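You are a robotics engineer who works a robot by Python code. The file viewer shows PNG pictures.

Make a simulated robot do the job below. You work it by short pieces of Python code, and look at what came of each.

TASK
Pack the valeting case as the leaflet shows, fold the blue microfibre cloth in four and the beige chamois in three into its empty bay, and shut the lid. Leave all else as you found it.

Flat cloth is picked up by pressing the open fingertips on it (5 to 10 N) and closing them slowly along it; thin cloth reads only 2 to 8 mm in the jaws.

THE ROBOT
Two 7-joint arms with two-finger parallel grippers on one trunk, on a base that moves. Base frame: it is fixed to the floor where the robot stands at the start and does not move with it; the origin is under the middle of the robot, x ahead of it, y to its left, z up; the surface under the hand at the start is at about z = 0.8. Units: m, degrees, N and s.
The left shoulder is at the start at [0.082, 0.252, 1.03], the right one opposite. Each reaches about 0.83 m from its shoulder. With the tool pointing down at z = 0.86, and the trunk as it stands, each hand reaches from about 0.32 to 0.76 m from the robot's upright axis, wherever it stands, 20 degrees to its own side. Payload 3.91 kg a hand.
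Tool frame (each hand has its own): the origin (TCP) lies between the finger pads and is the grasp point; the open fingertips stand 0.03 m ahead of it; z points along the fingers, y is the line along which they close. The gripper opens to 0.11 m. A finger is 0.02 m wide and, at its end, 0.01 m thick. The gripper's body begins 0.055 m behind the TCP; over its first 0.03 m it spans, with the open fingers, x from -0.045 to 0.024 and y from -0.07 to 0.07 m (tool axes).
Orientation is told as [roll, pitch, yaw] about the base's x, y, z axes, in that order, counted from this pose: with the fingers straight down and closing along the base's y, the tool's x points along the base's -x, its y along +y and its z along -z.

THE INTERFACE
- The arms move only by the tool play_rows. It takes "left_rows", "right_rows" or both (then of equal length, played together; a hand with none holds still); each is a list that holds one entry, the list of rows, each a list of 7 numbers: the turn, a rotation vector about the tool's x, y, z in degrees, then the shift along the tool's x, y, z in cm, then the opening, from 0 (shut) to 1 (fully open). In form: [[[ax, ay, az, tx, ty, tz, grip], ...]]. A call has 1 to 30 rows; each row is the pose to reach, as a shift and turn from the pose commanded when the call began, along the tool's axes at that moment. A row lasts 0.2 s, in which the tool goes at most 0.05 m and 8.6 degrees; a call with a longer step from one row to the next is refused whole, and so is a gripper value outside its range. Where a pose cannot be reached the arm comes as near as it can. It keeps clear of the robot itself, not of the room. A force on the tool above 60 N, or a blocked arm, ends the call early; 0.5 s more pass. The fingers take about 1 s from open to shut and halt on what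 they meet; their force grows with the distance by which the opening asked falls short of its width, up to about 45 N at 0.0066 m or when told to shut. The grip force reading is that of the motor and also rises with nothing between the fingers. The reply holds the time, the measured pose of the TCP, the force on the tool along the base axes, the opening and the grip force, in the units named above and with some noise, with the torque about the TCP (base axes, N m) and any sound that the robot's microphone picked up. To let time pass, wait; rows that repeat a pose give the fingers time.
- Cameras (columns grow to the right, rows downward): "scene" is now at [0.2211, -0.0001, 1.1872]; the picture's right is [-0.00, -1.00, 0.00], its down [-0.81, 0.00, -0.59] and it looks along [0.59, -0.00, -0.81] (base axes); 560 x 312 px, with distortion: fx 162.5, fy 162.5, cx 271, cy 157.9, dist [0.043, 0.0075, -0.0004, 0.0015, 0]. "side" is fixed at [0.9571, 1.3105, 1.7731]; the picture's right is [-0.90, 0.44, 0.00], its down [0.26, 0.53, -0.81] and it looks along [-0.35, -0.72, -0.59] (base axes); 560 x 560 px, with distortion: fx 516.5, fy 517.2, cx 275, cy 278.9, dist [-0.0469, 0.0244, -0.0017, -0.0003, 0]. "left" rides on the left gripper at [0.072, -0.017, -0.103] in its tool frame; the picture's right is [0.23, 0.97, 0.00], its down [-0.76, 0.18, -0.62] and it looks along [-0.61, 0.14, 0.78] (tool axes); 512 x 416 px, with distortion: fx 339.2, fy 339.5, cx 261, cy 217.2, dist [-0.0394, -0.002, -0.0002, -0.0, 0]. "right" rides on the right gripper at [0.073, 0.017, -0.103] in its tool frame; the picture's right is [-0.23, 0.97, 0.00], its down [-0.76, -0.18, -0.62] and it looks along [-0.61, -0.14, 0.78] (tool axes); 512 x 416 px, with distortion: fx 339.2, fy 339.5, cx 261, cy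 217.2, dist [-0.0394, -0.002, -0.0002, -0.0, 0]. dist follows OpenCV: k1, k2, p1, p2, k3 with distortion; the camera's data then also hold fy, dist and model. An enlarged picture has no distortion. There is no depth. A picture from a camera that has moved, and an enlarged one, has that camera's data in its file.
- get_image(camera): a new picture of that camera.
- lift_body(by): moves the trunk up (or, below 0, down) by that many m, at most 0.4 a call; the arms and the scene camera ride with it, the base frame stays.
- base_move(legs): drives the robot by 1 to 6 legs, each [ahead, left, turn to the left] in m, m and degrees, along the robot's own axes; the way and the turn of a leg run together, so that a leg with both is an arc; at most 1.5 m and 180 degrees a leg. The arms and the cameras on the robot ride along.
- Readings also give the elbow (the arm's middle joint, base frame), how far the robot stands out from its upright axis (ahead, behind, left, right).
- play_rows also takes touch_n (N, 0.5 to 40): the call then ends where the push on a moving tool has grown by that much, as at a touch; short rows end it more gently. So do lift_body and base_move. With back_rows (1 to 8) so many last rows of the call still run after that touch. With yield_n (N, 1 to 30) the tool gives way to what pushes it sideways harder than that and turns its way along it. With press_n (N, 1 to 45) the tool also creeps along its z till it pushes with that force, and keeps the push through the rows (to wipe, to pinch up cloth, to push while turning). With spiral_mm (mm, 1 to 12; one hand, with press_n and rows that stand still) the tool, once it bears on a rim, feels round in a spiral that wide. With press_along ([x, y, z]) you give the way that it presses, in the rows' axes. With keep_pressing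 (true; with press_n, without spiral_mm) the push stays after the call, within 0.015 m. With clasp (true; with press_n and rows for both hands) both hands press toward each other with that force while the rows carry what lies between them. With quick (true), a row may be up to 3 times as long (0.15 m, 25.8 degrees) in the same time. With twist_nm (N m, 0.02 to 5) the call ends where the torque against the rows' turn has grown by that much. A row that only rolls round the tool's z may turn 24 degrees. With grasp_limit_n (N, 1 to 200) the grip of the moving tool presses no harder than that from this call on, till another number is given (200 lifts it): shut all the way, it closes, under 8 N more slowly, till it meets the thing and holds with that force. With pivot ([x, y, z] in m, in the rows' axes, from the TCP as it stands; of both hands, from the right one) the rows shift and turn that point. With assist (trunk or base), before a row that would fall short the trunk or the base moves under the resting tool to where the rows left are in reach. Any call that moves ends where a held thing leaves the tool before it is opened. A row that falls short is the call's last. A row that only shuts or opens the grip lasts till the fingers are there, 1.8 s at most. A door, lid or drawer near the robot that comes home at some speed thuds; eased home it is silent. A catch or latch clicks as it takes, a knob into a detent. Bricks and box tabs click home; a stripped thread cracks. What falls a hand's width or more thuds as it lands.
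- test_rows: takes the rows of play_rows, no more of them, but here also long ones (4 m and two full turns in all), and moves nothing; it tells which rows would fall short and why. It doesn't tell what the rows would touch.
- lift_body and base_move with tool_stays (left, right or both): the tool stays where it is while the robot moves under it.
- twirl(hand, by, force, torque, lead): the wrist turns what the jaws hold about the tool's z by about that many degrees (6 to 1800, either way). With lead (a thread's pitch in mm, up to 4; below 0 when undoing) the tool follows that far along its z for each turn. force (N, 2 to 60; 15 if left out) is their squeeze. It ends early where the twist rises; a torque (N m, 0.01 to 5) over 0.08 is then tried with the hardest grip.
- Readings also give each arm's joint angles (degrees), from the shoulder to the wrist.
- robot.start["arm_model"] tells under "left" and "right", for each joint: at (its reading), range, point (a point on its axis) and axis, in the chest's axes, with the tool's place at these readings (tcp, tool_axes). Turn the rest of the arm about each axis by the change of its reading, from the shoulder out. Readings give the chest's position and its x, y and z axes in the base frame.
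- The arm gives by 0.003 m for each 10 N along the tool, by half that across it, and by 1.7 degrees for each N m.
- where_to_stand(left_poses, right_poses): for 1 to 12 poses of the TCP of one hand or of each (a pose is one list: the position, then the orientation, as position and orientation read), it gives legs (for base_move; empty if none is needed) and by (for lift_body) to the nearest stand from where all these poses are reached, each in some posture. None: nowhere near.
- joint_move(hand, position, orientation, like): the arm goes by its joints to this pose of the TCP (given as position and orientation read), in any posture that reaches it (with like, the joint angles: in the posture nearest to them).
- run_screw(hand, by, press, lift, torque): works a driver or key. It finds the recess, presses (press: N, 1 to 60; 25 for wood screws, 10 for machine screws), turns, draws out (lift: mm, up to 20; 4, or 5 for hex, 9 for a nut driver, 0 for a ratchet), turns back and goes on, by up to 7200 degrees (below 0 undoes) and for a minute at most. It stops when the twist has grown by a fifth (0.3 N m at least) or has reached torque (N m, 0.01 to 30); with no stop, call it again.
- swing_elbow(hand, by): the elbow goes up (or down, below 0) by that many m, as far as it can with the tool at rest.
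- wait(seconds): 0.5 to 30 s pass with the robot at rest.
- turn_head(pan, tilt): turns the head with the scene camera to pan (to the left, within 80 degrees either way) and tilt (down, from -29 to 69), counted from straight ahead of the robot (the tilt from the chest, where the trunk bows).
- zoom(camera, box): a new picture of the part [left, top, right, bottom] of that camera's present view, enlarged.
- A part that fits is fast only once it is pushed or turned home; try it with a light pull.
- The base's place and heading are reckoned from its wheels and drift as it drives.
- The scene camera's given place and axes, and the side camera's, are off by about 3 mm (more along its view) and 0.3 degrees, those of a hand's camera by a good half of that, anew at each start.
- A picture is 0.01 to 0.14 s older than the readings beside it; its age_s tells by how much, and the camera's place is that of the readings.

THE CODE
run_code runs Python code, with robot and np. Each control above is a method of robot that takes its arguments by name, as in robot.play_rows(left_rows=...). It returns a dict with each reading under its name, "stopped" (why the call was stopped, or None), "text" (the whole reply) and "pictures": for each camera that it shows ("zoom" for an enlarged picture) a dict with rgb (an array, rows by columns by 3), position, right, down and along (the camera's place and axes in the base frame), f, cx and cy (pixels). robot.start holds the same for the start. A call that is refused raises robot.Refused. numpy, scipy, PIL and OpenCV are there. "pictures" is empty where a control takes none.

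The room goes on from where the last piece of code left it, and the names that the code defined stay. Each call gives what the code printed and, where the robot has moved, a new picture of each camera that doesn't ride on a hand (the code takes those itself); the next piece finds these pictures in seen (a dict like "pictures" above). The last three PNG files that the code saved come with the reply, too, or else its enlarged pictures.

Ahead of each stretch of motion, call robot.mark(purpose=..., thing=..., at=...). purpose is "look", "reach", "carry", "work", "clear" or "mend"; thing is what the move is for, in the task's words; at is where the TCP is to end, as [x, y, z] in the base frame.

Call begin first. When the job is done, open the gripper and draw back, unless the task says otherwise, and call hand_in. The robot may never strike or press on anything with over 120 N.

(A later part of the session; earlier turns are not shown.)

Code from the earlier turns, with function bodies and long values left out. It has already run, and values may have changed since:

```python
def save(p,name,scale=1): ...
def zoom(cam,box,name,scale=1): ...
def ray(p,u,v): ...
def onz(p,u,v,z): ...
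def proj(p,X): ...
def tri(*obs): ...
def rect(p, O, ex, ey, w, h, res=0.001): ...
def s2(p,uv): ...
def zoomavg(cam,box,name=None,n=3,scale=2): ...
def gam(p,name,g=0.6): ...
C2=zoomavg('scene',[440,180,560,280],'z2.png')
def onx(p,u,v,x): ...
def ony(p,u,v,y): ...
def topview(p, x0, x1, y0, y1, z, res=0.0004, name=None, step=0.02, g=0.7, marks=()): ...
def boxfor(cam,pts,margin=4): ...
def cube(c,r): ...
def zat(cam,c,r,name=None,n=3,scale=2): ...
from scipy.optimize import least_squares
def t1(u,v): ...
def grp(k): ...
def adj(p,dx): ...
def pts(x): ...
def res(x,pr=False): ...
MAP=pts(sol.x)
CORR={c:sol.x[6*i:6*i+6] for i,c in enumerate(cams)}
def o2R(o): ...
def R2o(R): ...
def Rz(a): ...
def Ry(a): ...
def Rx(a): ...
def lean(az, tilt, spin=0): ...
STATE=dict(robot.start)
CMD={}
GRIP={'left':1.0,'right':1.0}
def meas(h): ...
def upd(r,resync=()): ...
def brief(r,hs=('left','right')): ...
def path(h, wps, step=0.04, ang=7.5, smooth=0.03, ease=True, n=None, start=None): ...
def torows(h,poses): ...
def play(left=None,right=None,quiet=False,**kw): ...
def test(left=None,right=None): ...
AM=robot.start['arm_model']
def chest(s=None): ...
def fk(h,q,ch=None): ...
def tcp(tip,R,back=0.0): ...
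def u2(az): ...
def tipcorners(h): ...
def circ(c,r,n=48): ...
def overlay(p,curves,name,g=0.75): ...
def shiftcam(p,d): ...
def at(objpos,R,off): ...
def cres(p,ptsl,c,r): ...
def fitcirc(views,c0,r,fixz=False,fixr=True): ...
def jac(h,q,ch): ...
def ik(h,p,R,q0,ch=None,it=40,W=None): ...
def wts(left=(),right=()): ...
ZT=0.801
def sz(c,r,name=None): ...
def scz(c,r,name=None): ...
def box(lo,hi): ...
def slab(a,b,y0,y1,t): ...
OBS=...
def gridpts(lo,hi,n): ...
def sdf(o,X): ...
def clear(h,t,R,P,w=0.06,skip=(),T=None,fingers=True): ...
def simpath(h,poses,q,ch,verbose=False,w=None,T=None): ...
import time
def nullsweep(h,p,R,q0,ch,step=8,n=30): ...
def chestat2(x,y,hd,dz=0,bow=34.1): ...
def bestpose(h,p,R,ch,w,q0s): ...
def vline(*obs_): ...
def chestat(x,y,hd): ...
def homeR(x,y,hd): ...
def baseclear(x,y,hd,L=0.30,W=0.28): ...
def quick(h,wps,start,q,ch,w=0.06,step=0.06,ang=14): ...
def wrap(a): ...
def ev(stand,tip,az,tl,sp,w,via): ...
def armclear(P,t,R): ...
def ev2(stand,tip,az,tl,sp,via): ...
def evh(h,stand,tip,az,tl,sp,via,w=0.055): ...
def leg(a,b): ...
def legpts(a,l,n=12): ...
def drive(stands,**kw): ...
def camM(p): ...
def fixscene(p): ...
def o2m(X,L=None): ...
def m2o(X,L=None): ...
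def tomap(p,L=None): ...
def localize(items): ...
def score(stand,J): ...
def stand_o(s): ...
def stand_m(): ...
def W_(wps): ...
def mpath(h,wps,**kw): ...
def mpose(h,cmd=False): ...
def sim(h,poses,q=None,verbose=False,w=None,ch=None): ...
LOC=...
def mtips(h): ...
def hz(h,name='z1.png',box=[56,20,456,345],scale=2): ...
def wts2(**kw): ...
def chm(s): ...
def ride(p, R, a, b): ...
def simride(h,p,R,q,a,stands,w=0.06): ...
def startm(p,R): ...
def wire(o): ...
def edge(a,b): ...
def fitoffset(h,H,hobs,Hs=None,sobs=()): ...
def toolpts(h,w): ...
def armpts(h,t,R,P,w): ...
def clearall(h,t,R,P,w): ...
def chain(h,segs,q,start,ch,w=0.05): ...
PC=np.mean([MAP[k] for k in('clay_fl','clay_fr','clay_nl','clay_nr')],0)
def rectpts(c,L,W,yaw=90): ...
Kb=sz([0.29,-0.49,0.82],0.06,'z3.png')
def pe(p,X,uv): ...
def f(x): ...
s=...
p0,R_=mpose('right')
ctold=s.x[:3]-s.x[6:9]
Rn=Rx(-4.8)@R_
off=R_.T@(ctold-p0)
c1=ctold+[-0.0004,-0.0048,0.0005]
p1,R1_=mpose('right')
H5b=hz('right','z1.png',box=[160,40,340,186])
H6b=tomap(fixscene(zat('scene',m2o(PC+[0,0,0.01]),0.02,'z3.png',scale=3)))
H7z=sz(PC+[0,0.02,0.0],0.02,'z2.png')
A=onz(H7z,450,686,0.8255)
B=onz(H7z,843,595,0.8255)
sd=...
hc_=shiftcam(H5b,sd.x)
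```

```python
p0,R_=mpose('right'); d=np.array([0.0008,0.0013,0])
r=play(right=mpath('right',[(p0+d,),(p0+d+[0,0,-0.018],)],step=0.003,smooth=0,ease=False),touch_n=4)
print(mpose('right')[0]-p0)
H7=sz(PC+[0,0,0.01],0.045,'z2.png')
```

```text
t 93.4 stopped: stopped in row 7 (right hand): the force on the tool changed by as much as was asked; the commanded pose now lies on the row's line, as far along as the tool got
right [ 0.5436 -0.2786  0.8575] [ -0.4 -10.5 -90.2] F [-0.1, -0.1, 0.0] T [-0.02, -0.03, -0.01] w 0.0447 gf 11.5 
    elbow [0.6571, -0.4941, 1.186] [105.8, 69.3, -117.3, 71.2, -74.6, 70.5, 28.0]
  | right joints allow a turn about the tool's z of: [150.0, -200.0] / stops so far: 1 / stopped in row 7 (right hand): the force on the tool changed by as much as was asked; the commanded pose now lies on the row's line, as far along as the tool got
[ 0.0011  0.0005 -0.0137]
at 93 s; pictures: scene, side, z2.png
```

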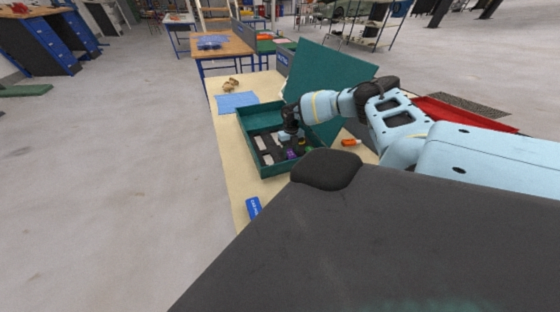

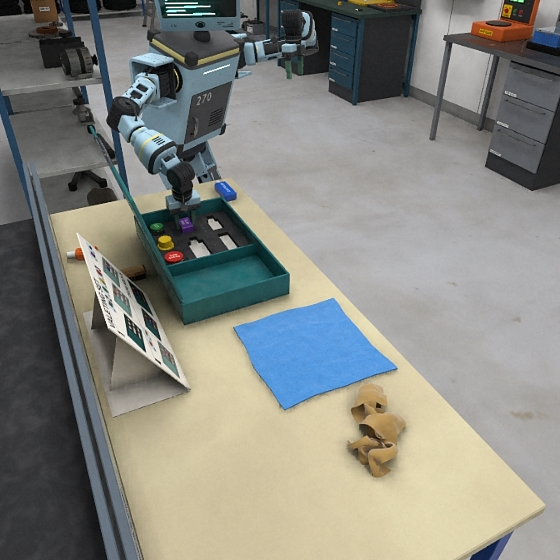

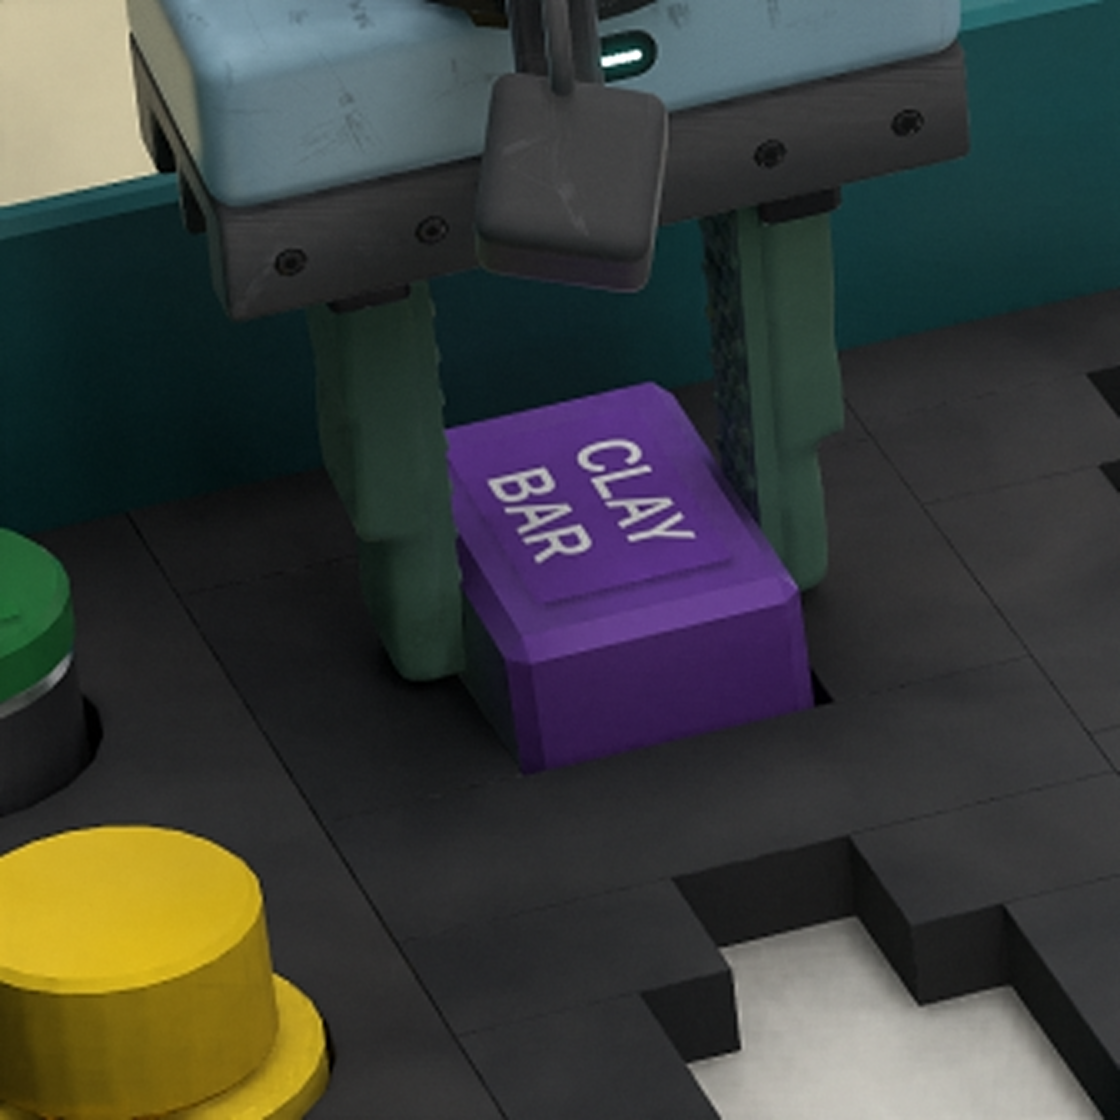

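```python
C2c=adj(C2,CORR['scene'])
bt=[tri((Kb,522,650),(C2c,702,275)),tri((Kb,722,609),(C2c,807,403)),tri((Kb,303,415),(C2c,1044,270))]; print(bt)
zb=np.mean([b[0][2] for b in bt]); cc=np.array([onz(Kb,u,v,zb) for u,v in((303,415),(492,376),(722,609),(522,650))]); print(cc)
BLUE=cc.mean(0); BLUE[2]=ZT; e=(cc[3]-cc[0]+cc[2]-cc[1])/2; azb=np.degrees(np.arctan2(e[1],e[0])); print(BLUE,azb,np.linalg.norm(e))
dR=np.array([0.001,0.004,0.002])
Rb=lean(azb-180,-14); tipg=BLUE-dR+[0,-0.004,0.018]
p0,R_=mpose('right',True); GRIP['right']=0.5
pp=mpath('right',[(p0+[0,0.004,0.07],),([0.50,-0.32,0.96],lean(-90,3),0.6),([0.34,-0.42,0.94],Rb,0.7),(tcp(tipg,Rb,0.05),)])
q=sim('right',pp); test(right=pp)
```

```text
[(array([ 0.3239, -0.4388,  0.8338]), [0.0, 0.0]), (array([ 0.2856, -0.4362,  0.8364]), [0.0016, 0.0016]), (array([ 0.3257, -0.5486,  0.8342]), [0.0004, 0.0004])]
[[ 0.326  -0.5484  0.8348]
 [ 0.2867 -0.5484  0.8348]
 [ 0.2847 -0.436   0.8348]
 [ 0.3246 -0.4368  0.8348]]
[ 0.3055 -0.4924  0.801 ] 90.86486580309139 0.11203840252503264
sim 13 rows: clear ((0.046, 'finger', 'wall_near'), 6) joint margin (7, 4, 12) err 0.0 max dq 11 end q [ 108.   52. -119.  137. -125.   78.  122.]
13 rows: every row is in reach
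at 93 s; pictures: scene, side
```

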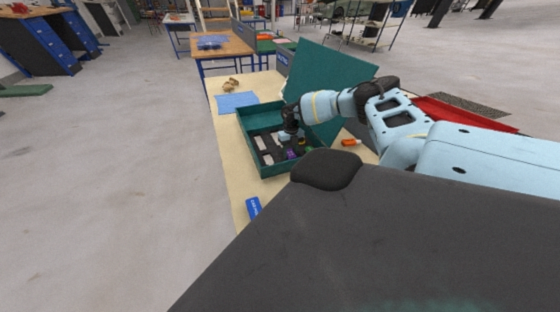

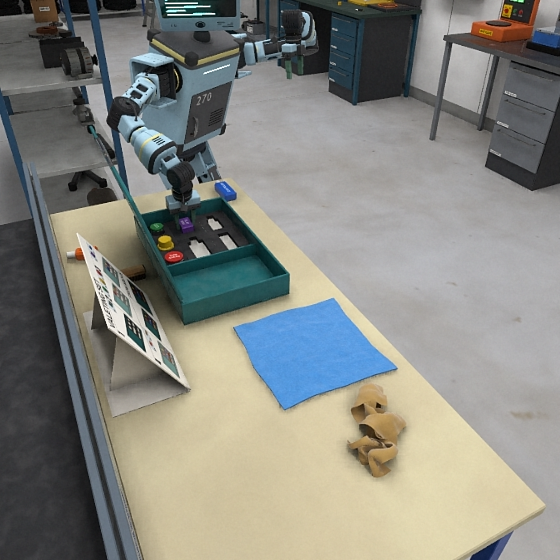

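```python
robot.mark(purpose='clear',thing='purple clay bar',at=list(pp[1][0]))
r=play(right=[(CMD['right'][0],CMD['right'][1],0.5)],quiet=True)
robot.mark(purpose='reach',thing='blue car polish bottle',at=list(m2o(tcp(tipg,Rb))))
r=play(right=pp)
H1=hz('right',None,box=[0,0,512,416]); overlay(H1,[cc-dR],'z1.png')
H7=sz(PC+[0,0.05,0.01],0.1,'z2.png')
```

```text
t 96.9 stopped: None
right [ 0.3018 -0.5215  0.8971] [ -0.5  13.8 -89.8] F [0.2, 0.5, 0.0] T [-0.06, 0.02, 0.0] w 0.0766 gf 0.1 
    elbow [0.5701, -0.4511, 1.185] [106.8, 52.8, -116.5, 137.5, -124.7, 78.9, 121.6]
  | right joints allow a turn about the tool's z of: [60.0, -310.0] / stops so far: 1
at 97 s; pictures: scene, side, z1.png, z2.png
```

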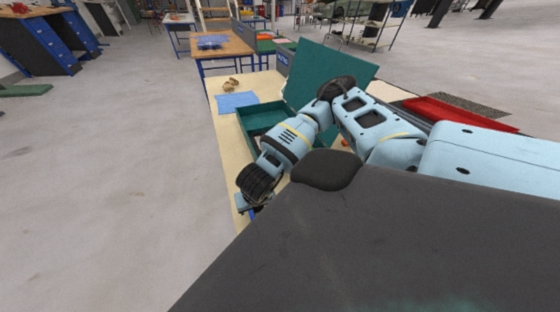

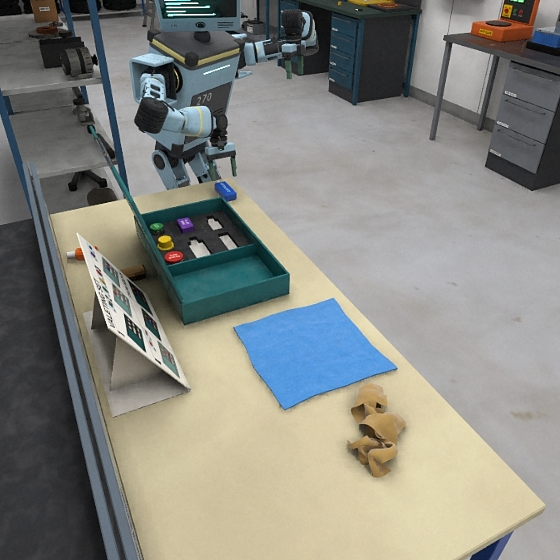

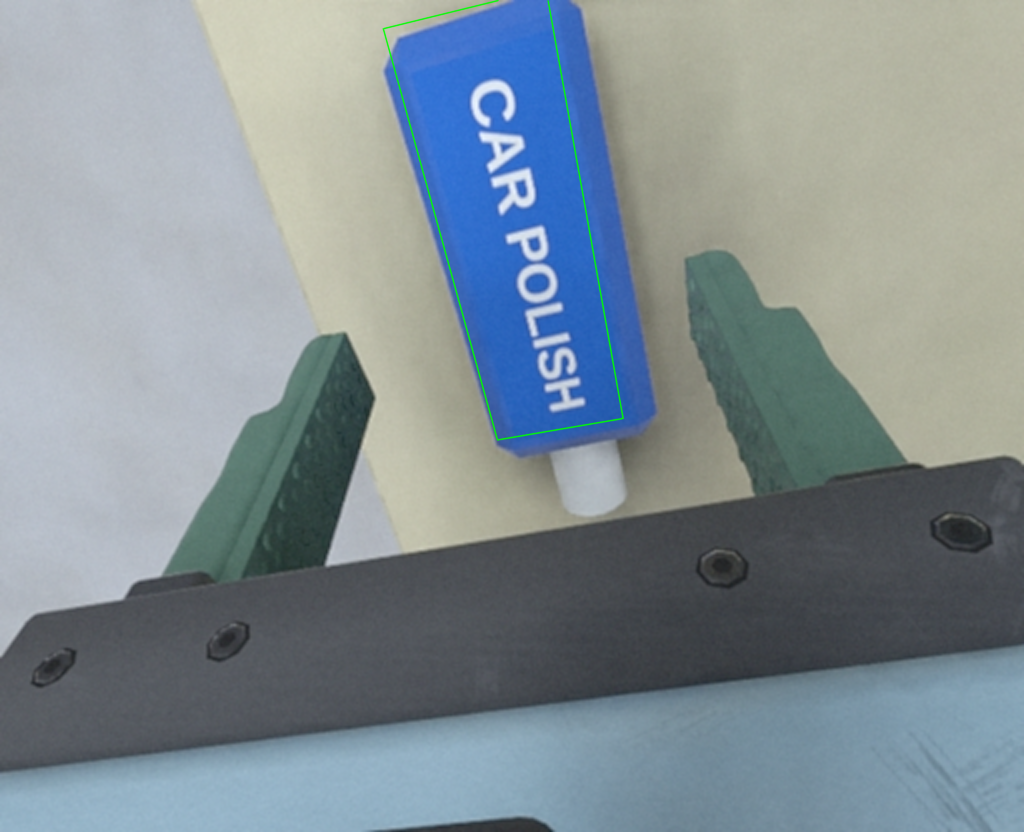

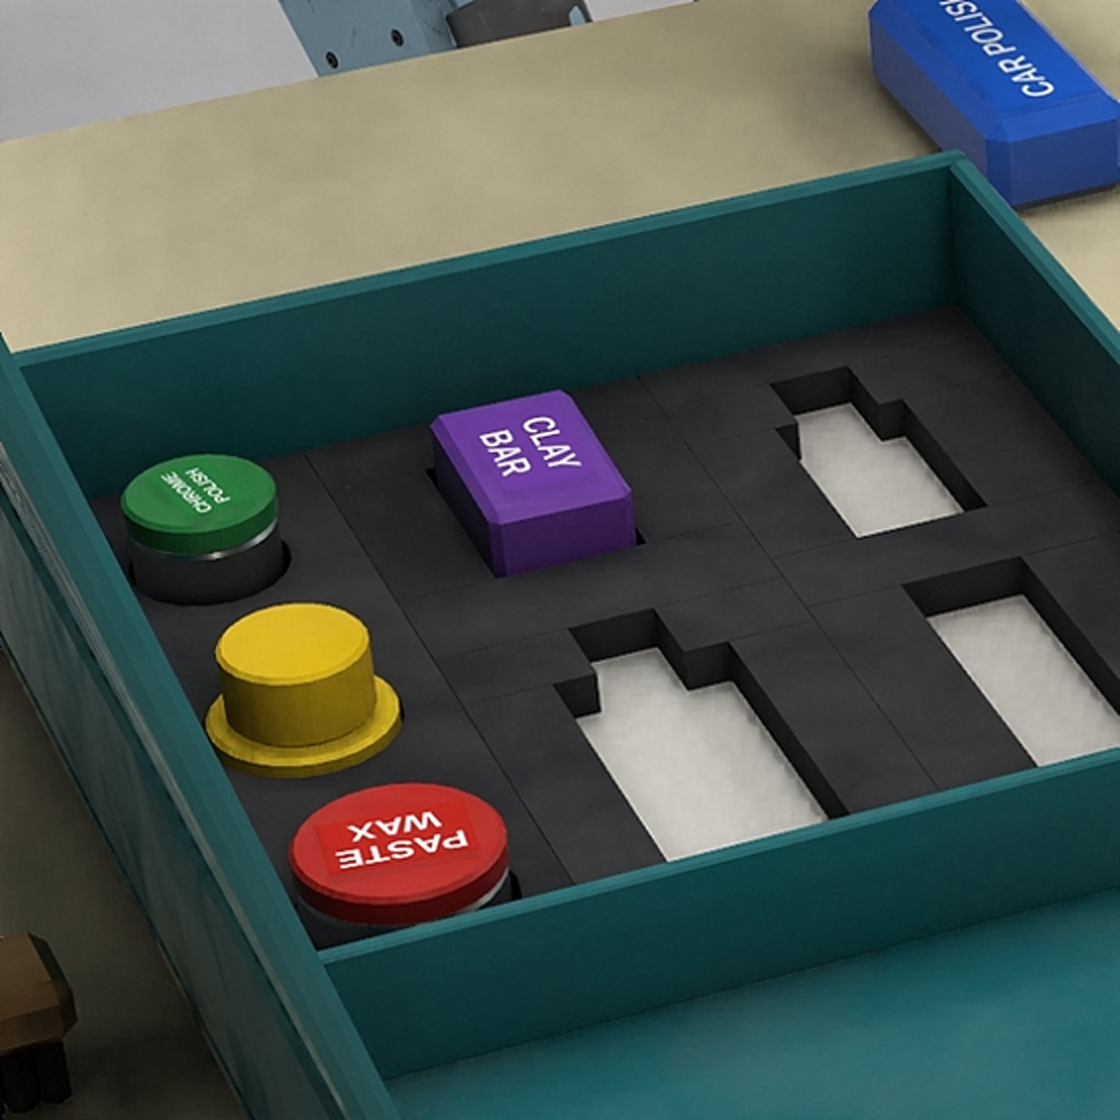

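```python
hc=[(497,441),(658,412),(581,10),(385,71)]
for z in(0.822,0.826,0.830):
    c2=np.array([onz(H1,u,v,z) for u,v in hc]); e=(c2[2]-c2[1]+c2[3]-c2[0])/2; e2=(c2[1]-c2[0]+c2[2]-c2[3])/2
    print(z,c2.mean(0),np.degrees(np.arctan2(e[1],e[0])),np.linalg.norm(e),np.linalg.norm(e2))
c2=np.array([onz(H1,u,v,0.826) for u,v in hc]); BT=c2.mean(0); BT[2]=0.799; e=(c2[2]-c2[1]+c2[3]-c2[0])/2; azb=np.degrees(np.arctan2(e[1],e[0]))
Rb=lean(azb-180,-14); tipg=BT+[0,-0.003,0.0185]
pp=mpath('right',[(tcp(tipg,Rb),Rb,0.62)],step=0.02)
robot.mark(purpose='reach',thing='blue car polish bottle',at=list(m2o(tcp(tipg,Rb))))
r=play(right=pp+[(pp[-1][0],pp[-1][1],0.0)],grasp_limit_n=22)
H3=hz('right',None,box=[0,0,512,416]); overlay(H3,[c2],'z1.png')
Hs=sz([0.30,-0.49,0.82],0.06,'z2.png')
```

```text
0.822 [ 0.3075 -0.502   0.822 ] 92.39933095490113 0.11124259016557249 0.05268853021769648
0.826 [ 0.3079 -0.5013  0.826 ] 92.39933095490115 0.10892471121784554 0.05159069857968355
0.83 [ 0.3082 -0.5007  0.83  ] 92.39933095490113 0.10660683227011869 0.05049286694167062
t 99.5 stopped: None
right [ 0.3048 -0.5124  0.8485] [ -0.3  13.6 -88. ] F [0.3, 0.4, 0.5] T [-0.17, -0.07, -0.01] w 0.0504 gf 22.2 
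    elbow [0.5671, -0.4529, 1.1628] [101.6, 51.8, -119.9, 131.8, -131.5, 73.7, 119.6]
  | right joints allow a turn about the tool's z of: [60.0, -300.0] / stops so far: 1
at 100 s; pictures: scene, side, z1.png, z2.png
```

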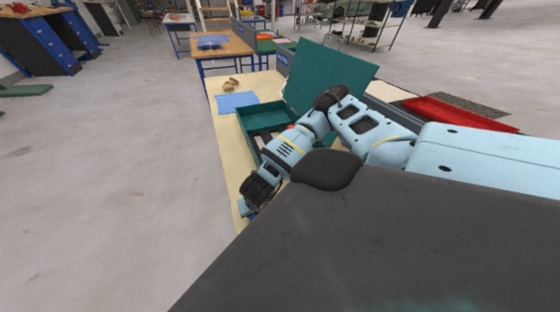

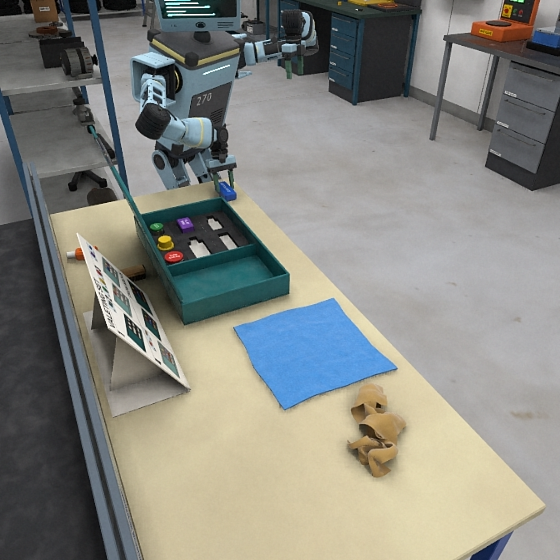

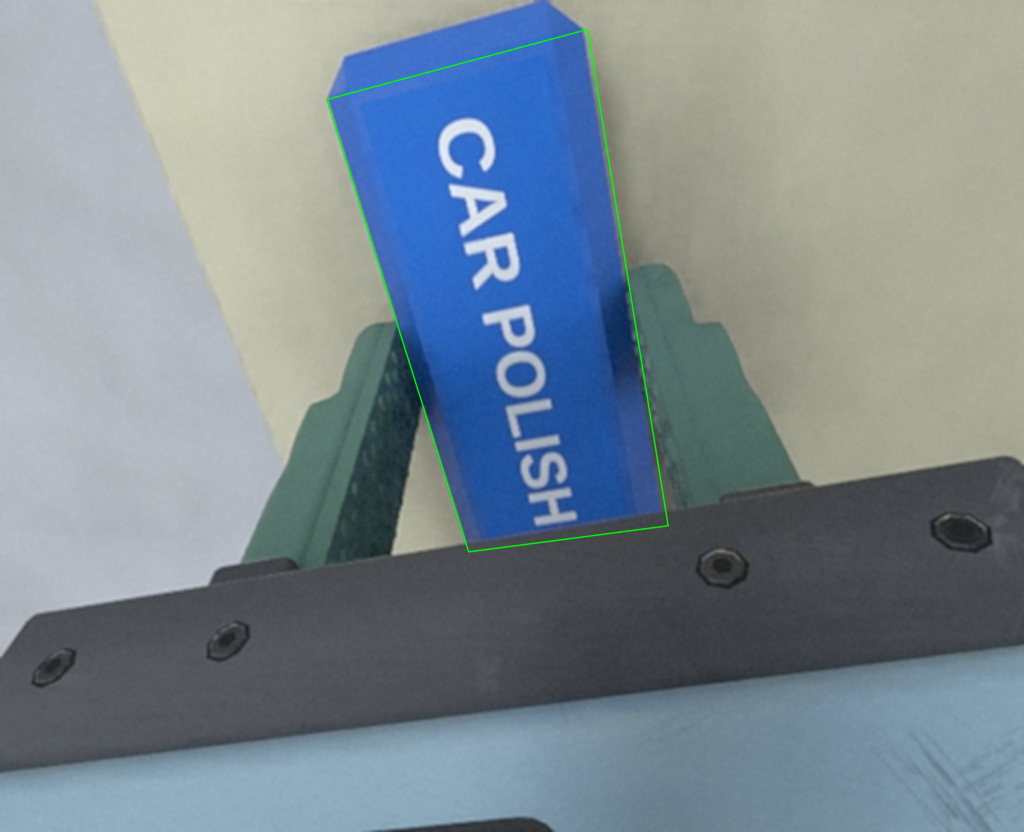

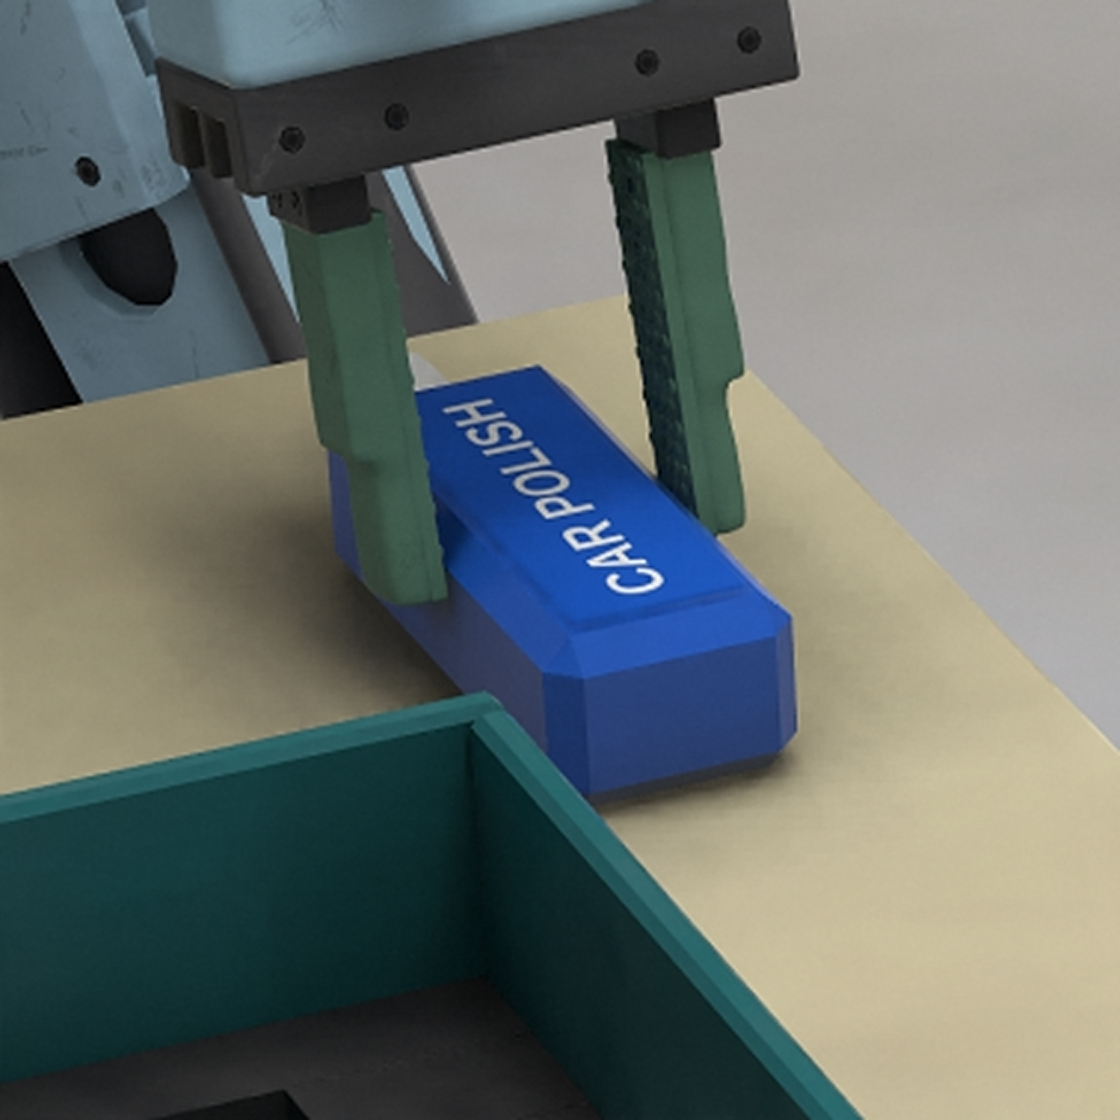

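```python
pT,RT=mpose('right'); objB=RT.T@(BT-pT); objB[1]=0
yaw_now=np.degrees(np.arctan2(RT[1,1],RT[0,1])); Rp=Rz(0-yaw_now)@RT; print(yaw_now,R2o(Rp))
PB=np.mean([MAP[k] for k in('blue_fl','blue_fr','blue_nl','blue_nr')],0); dR=np.array([0.001,0.005,0.003])
hov=at(PB-dR+[0,0,0.009],Rp,objB)
pp=mpath('right',[(pT+[0.003,0.01,0.06],),([0.34,-0.44,0.965],Rp),([0.50,-0.19,0.965],),(hov+[-0.004,-0.008,0.05],),(hov,)])
q=sim('right',pp,w=0.051); test(right=pp)
robot.mark(purpose='carry',thing='blue car polish bottle',at=list(m2o(hov-[0,0,0.023])))
r=play(right=pp)
H5=hz('right',None,box=[56,0,456,325]); pT,RT=mpose('right'); ob=pT+RT@objB; print(ob)
pk=np.array([MAP[k] for k in('blue_fl','blue_fr','blue_nr','blue_nl')])
overlay(H5,[rectpts(ob+[0,0,0.027],0.109,0.0516),pk-dR],'z1.png')
H7=sz(PB+[0,-0.01,0.01],0.055); overlay(H7,[rectpts(ob+dR+[0,0,0.027],0.109,0.0516),pk],'z2.png')
H6=tomap(fixscene(zat('scene',m2o(PB+[0,-0.01,0.01]),0.05))); gam(H6,'z3.png',0.7)
```

```text
2.362476367603135 [ -0.3     13.6    -90.0705]
sim 16 rows: clear ((0.057, 'finger', 'wall_r'), 6) joint margin (8, 4, 1) err 0.0001 max dq 12 end q [ 101.   56. -111.   42.  -76.   56.   16.]
16 rows: every row is in reach
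t 103.3 stopped: None
right [ 0.5445 -0.1261  0.8803] [ -0.7  13.4 -90.6] F [0.3, -0.1, -2.2] T [0.01, 0.02, 0.01] w 0.0503 gf 21.3 
    elbow [0.5869, -0.4598, 1.165] [99.6, 55.9, -108.0, 41.3, -76.8, 56.4, 15.7]
  | right joints allow a turn about the tool's z of: [160.0, -180.0] / stops so far: 1
[ 0.5451 -0.114   0.8308]
at 103 s; pictures: scene, side, z1.png, z2.png, z3.png
```

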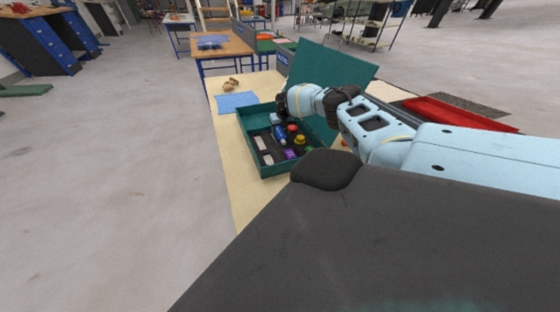

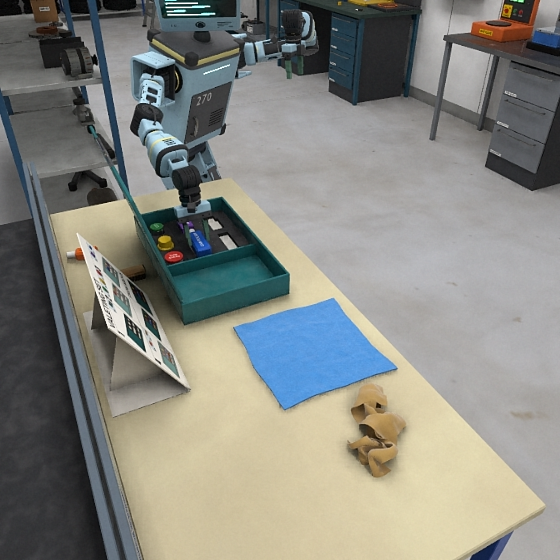

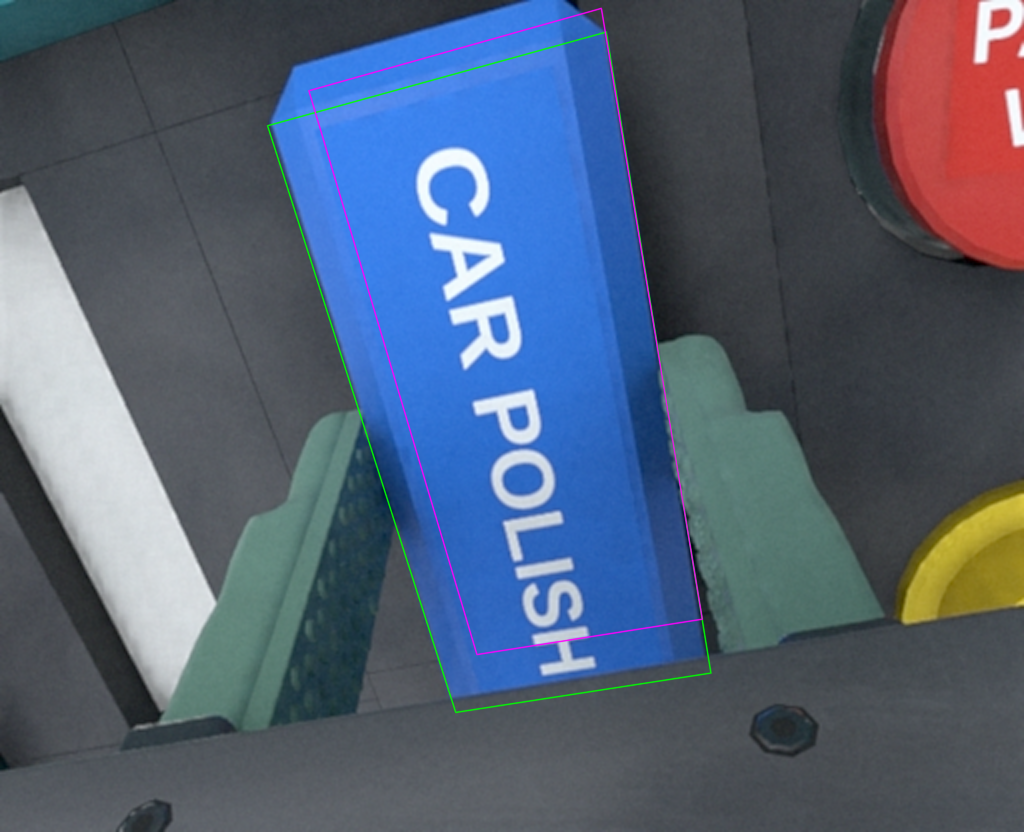

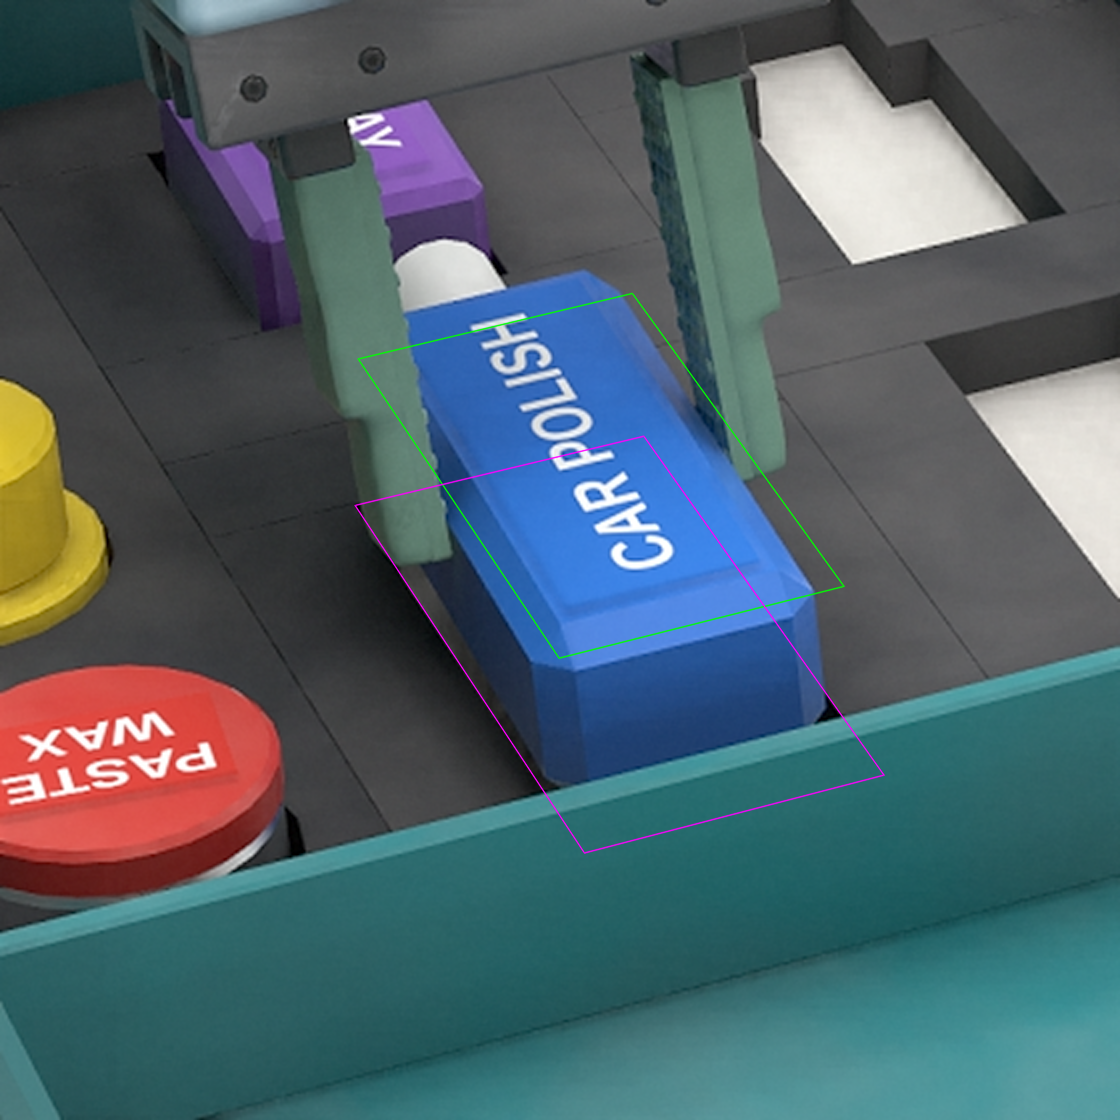

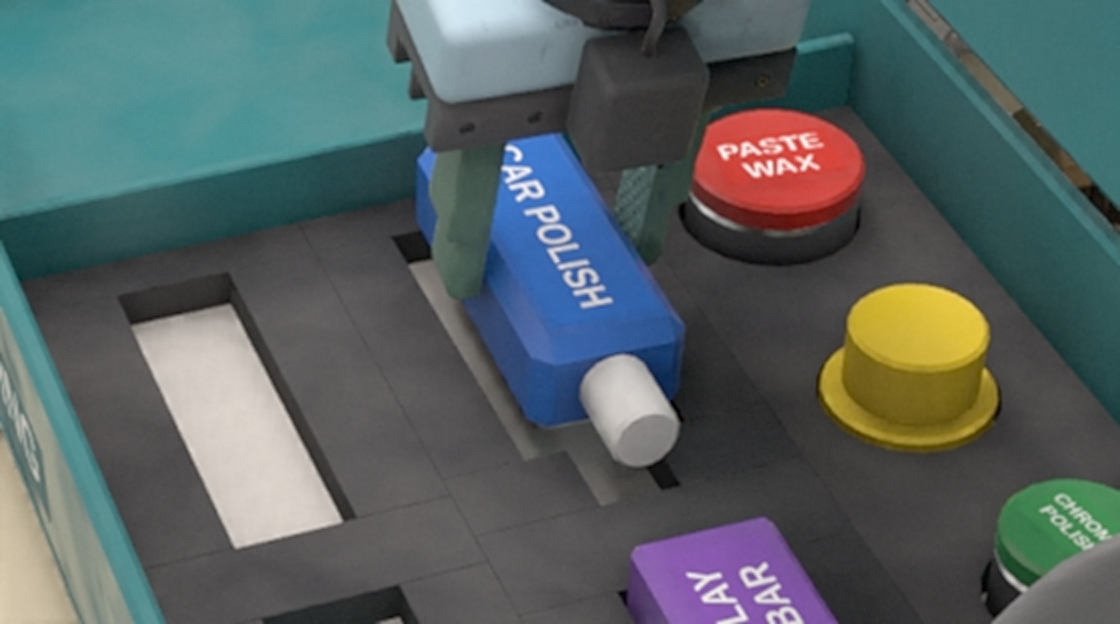

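```python
def boxfit(views,pockets,x0,fixed={},verbose=True):
    # x: cx,cy,cz,yaw,pitch,L,W,H,b ; views: [(cam,[(code,uv)])], code: 3 letters for x,y,z; capital = outer face
    def P(x,code):
        c=x[:3]; R=Rz(x[3])@Rx(x[4]); L,W,H,b=x[5:9]
        sx={'X':W/2,'x':W/2-b,'U':-W/2,'u':-W/2+b}[code[0]]; sy={'Y':L/2,'y':L/2-b,'V':-L/2,'v':-L/2+b}[code[1]]; sz_={'T':H,'t':H-b,'B':0,'b':b}[code[2]]
        return c+R@[sx,sy,sz_]
    def f(x):
        r=[]
        for i,(cam,pts_) in enumerate(views):
            q=shiftcam(cam,x[9+3*i:12+3*i])
            for code,uv in pts_: r+=pe(q,P(x,code),uv)
            for X,uv in pockets[i]: r+=pe(q,MAP[X] if isinstance(X,str) else np.array(X),uv)
        pri=[0.1*v for v in x[9:]]+[0.00005*x[4]]+[(x[k]-v)*w for k,(v,w) in fixed.items()]
        return np.r_[r,pri]
    s=least_squares(f,np.r_[x0,np.zeros(3*len(views))],loss='soft_l1',f_scale=0.0006,x_scale=[.001]*3+[1,1]+[.001]*(4+3*len(views)))
    if verbose: print('c',s.x[:3],'yaw,pitch',s.x[3:5],'LWHb',s.x[5:9],'cams',s.x[9:]); print(np.round(s.fun*1000,1).tolist())
    return s.x
v7=[('uvT',(583,270)),('xyT',(563,623)),('uyT',(775,572)),('xYt',(577,670)),('uYt',(791,617)),('Xyt',(532,661)),('Uyt',(816,593)),('Uyb',(824,706))]
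p7=[('brush_fr',(925,343)),('or_fl',(853,265)),('or_nl',(1065,212)),('clay_nl',(508,272)),('clay_fl',(262,331))]
v6=[('uVt',(549,364)),('uVb',(545,427)),('Uvt',(527,354)),('Uvb',(525,416)),('Uyt',(417,158)),('Xvt',(685,324)),('xyT',(558,134))]
p6=[('blue_nl',(391,237)),('blue_nr',(523,459)),('blue_kn',(602,505)),('blue_kf',(680,485)),('brush_nl',(118,297)),('brush_fl',(228,272)),('brush_fr',(355,516)),('brush_nr',(235,548))]
x=boxfit([(H7,v7),(H6,v6)],[p7,p6],[*(ob+dR),0,0,0.121,0.0515,0.034,0.006]); print('pocket',PB,'move',PB-x[:3])
```

```text
c [ 0.5485 -0.1115  0.8304] yaw,pitch [-1.798  -0.6812] LWHb [0.1204 0.0511 0.0357 0.0059] cams [ 0.0004  0.0019  0.0011  0.0072  0.0003 -0.0006]
[1.1, -0.0, -0.4, -0.0, 0.9, -0.0, -0.5, -0.1, 0.4, 0.2, -0.3, -0.3, -0.1, -0.0, 0.2, 0.3, -0.3, -0.1, 0.2, -0.4, 0.0, 0.1, -0.3, 0.5, -0.1, 0.0, 0.7, -0.3, 1.3, -0.8, -0.1, 0.4, -0.0, 0.2, 1.3, 2.1, -0.5, 0.2, -2.7, -2.7, 1.3, 0.0, -0.1, 0.3, -1.4, 0.6, 0.0, 1.0, 0.0, -1.2, 1.0, -0.5, -0.3, 0.2, -1.1, -1.0, 0.0, 0.2, 0.1, 0.7, 0.0, -0.1, -0.0]
pocket [ 0.5458 -0.1095  0.8255] move [-0.0027  0.002  -0.0049]
at 103 s; pictures: none, as the robot has not moved
```

```python
def settle(h,off,d,dyaw,depth,touch=4,dpitch=0,lift=0):
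    p0,R_=mpose(h,True); pm,Rm=mpose(h); c0=p0+R_@off; Rn=Rz(dyaw)@Rx(dpitch)@R_; c1=c0+np.array(d)
    pp=mpath(h,[(at(c1+[0,0,lift],Rn,off),Rn)],n=2,ease=False,smooth=0); pp+=mpath(h,[(at(c1-[0,0,depth],Rn,off),)],step=0.004,smooth=0,ease=False,start=pp[-1][:2])
    r=play(**{h:pp},touch_n=touch); p1,R1_=mpose(h); print('moved',p1+R1_@off-(pm+Rm@off)); return r
r=settle('right',objB,[-0.0027,0.0012,0],1.6,0.023)
H7=sz(PB+[0,-0.01,0.01],0.055,'z2.png')
H6=tomap(fixscene(zat('scene',m2o(PB+[0,-0.01,0.01]),0.05))); gam(H6,'z3.png',0.7)
```

```text
t 105.5 stopped: stopped in row 8 (right hand): the force on the tool changed by as much as was asked; the commanded pose now lies on the row's line, as far along as the tool got
right [ 0.5415 -0.1248  0.8628] [ -0.6  13.3 -89. ] F [0.0, 0.0, -2.1] T [0.02, -0.02, -0.01] w 0.0503 gf 21.6 
    elbow [0.576, -0.4569, 1.1519] [96.5, 53.6, -106.7, 37.3, -75.1, 55.3, 12.0]
  | right joints allow a turn about the tool's z of: [160.0, -180.0] / stops so far: 1 / stopped in row 8 (right hand): the force on the tool changed by as much as was asked; the commanded pose now lies on the row's line, as far along as the tool got
moved [-0.0032  0.0012 -0.0175]
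at 106 s; pictures: scene, side, z2.png, z3.png
```

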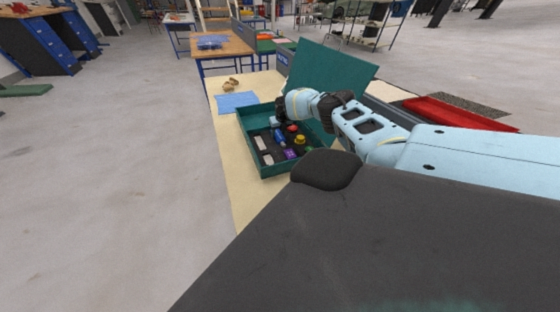

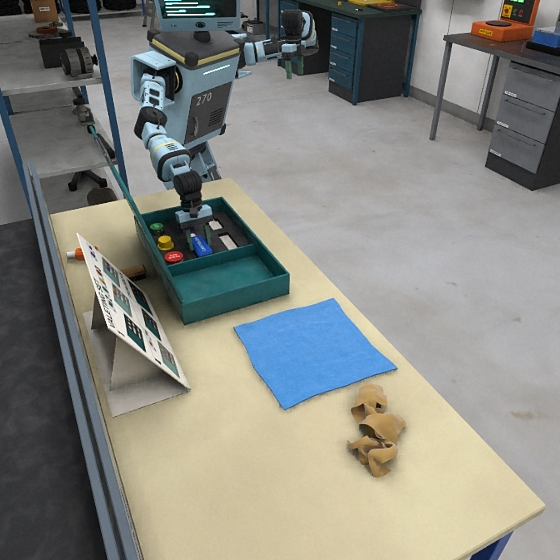

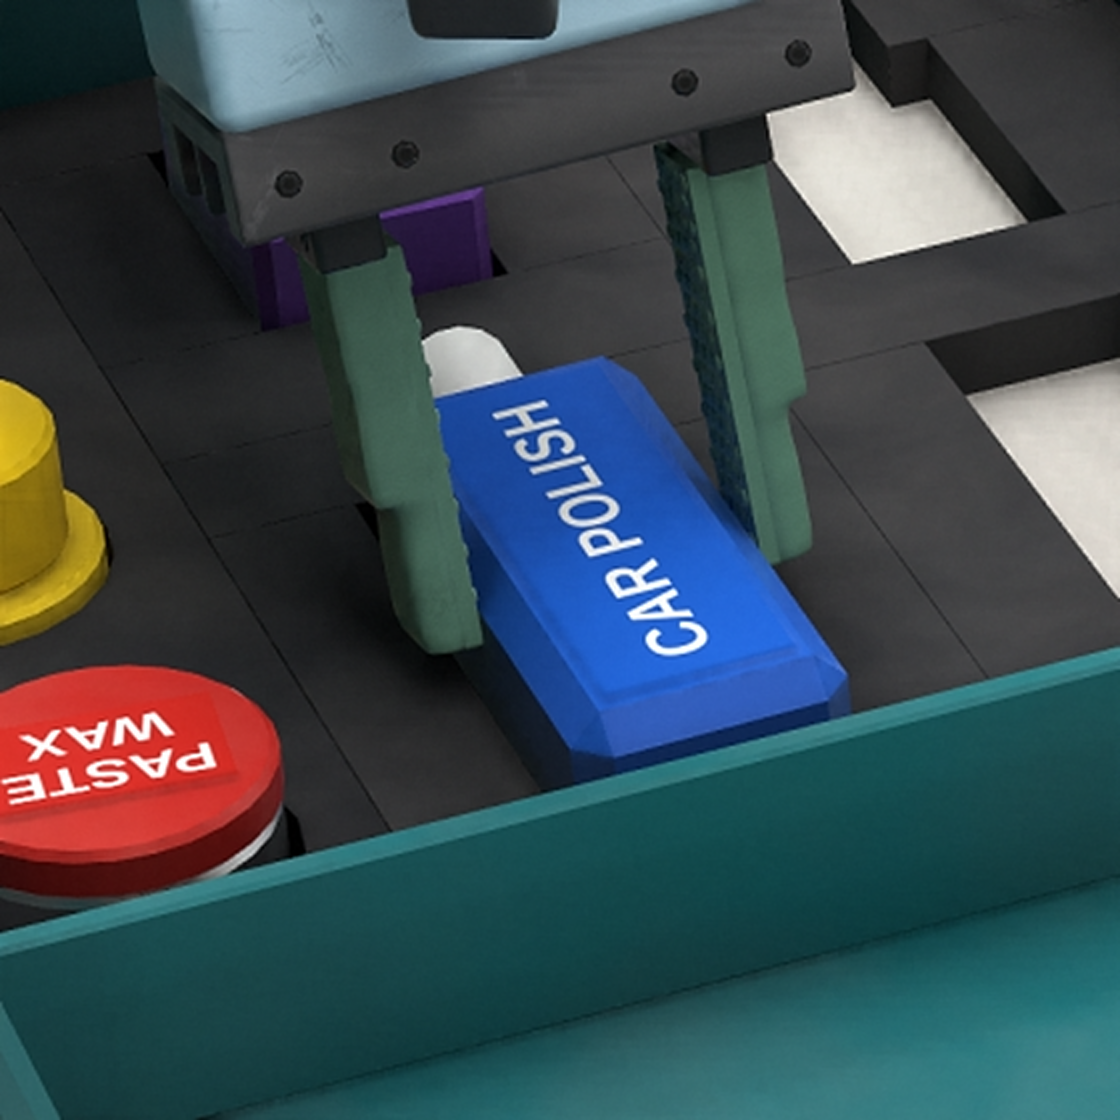

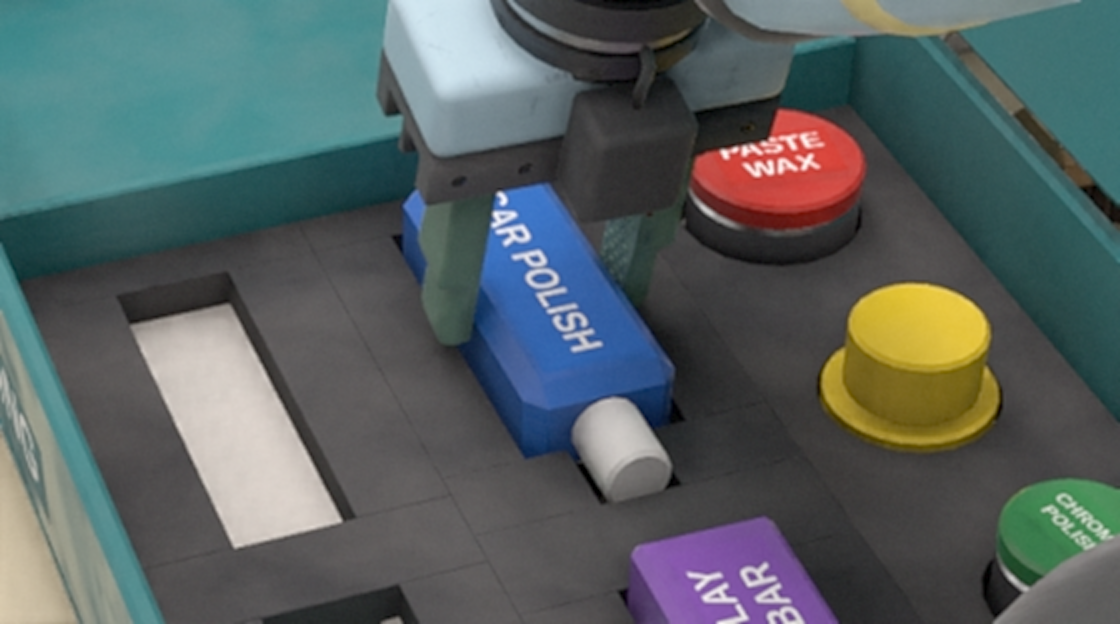

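```python
OBS.pop('orange',None)
ORA=np.array([0.894,-0.2725,ZT]); PO=np.mean([MAP[k] for k in('or_fl','or_fr','or_nl','or_nr')],0); Qn=stand_m(); print(Qn,PO)
def simq(h,poses,q,ch,w):
    q=np.array(q,float); T=(Rz(LOC[2]),np.array([LOC[0],LOC[1],0])); lim=np.array(AM[h]['range']); worst=(9,); mg=999; emax=0; dq=0
    for p,R,g in poses:
        q0=q; q,e,P=ik(h,p,R,q,ch); X,rad,nm=armpts(h,p,R,P,w); X=o2m(X)
        for k in('lid','handle','panel','leaflet'):
            d=sdf(OBS[k],X)-rad; i=d.argmin()
            if d[i]<worst[0]: worst=(round(float(d[i]),3),str(nm[i]),k)
        mg=min(mg,np.minimum(q-lim[:,0],lim[:,1]-q).min()); emax=max(emax,e); dq=max(dq,np.abs(q-q0).max())
    return q,(worst,round(mg),round(emax,3),round(dq))
p0,R_=mpose('right',True); qn=STATE['right_joint angles']; t0=time.time()
for S_ in((0.55,-0.95,130),(0.6,-0.95,130),(0.6,-0.97,140),(0.65,-0.97,135),(0.55,-0.93,140)):
  for tl in(4,12):
    Ro=lean(-8,tl); Rop=lean(-90,tl)
    E=(np.array([0.86,-0.43,0.93]),lean(-35,tl)); EQ=ride(*E,S_,Qn)
    q,a=simq('right',mpath('right',[(p0+[0,-0.01,0.08],),([0.52,-0.33,0.97],),EQ],step=0.06),qn,chest(),0.06)
    pp=mpath('right',[(tcp(ORA+[0,0,0.018],Ro,0.06),Ro),(tcp(ORA+[0,0,0.018],Ro),)],start=startm(*E),step=0.05); q,b=simq('right',pp,q,chm(S_),0.06)
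    pp=mpath('right',[([0.885,-0.30,0.90],),([0.87,-0.46,0.92],lean(-20,tl)),([0.70,-0.50,0.94],lean(-20,tl)),([0.52,-0.42,0.965],lean(-60,tl)),([0.44,-0.26,0.95],Rop),(tcp(PO+[0,0,0.004],Rop),)],start=pp[-1][:2],step=0.05); q,c=simq('right',pp,q,chm(S_),0.04)
    print(S_,tl,a,b,c)
print(time.time()-t0)
```

```text
(np.float64(0.2771588253136707), np.float64(-0.9329156776956415), np.float64(120.69193312465495)) [ 0.4407 -0.2498  0.8255]
(0.55, -0.95, 130) 4 ((0.071, 'housing', 'lid'), 23, 0.0, 19) ((0.013, 'cam', 'lid'), 23, 0.0, 12) ((0.017, 'upper', 'lid'), 5, 0.0, 14)
(0.55, -0.95, 130) 12 ((0.07, 'housing', 'lid'), 25, 0.0, 20) ((-0.001, 'cam', 'lid'), 25, 0.0, 11) ((0.008, 'cam', 'lid'), 7, 0.0, 15)
(0.6, -0.95, 130) 4 ((0.089, 'fore', 'lid'), 20, 0.0, 19) ((0.013, 'cam', 'lid'), 25, 0.0, 12) ((0.012, 'upper', 'lid'), 5, 0.0, 16)
(0.6, -0.95, 130) 12 ((0.088, 'fore', 'lid'), 22, 0.0, 20) ((-0.001, 'cam', 'lid'), 26, 0.0, 11) ((0.008, 'cam', 'lid'), 8, 0.018, 21)
(0.6, -0.97, 140) 4 ((0.077, 'housing', 'lid'), 19, 0.0, 20) ((0.013, 'cam', 'lid'), 21, 0.0, 12) ((0.009, 'upper', 'lid'), 4, 0.0, 14)
(0.6, -0.97, 140) 12 ((0.074, 'housing', 'lid'), 23, 0.0, 20) ((-0.001, 'cam', 'lid'), 23, 0.0, 11) ((0.008, 'cam', 'lid'), 6, 0.0, 15)
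(0.65, -0.97, 135) 4 ((0.089, 'fore', 'lid'), 20, 0.0, 20) ((0.013, 'cam', 'lid'), 24, 0.0, 13) ((0.016, 'elbow', 'lid'), 2, 0.016, 24)
(0.65, -0.97, 135) 12 ((0.088, 'fore', 'lid'), 22, 0.0, 21) ((-0.001, 'cam', 'lid'), 25, 0.0, 12) ((0.008, 'cam', 'lid'), 5, 0.044, 25)
(0.55, -0.93, 140) 4 ((0.085, 'cam', 'lid'), 8, 0.0, 19) ((0.013, 'cam', 'lid'), 12, 0.0, 11) ((-0.02, 'upper', 'lid'), 0, 0.023, 14)
(0.55, -0.93, 140) 12 ((0.081, 'cam', 'lid'), 13, 0.0, 20) ((-0.001, 'cam', 'lid'), 17, 0.0, 10) ((-0.021, 'upper', 'lid'), 0, 0.011, 12)
0.5122964382171631
at 106 s; pictures: none, as the robot has not moved
```

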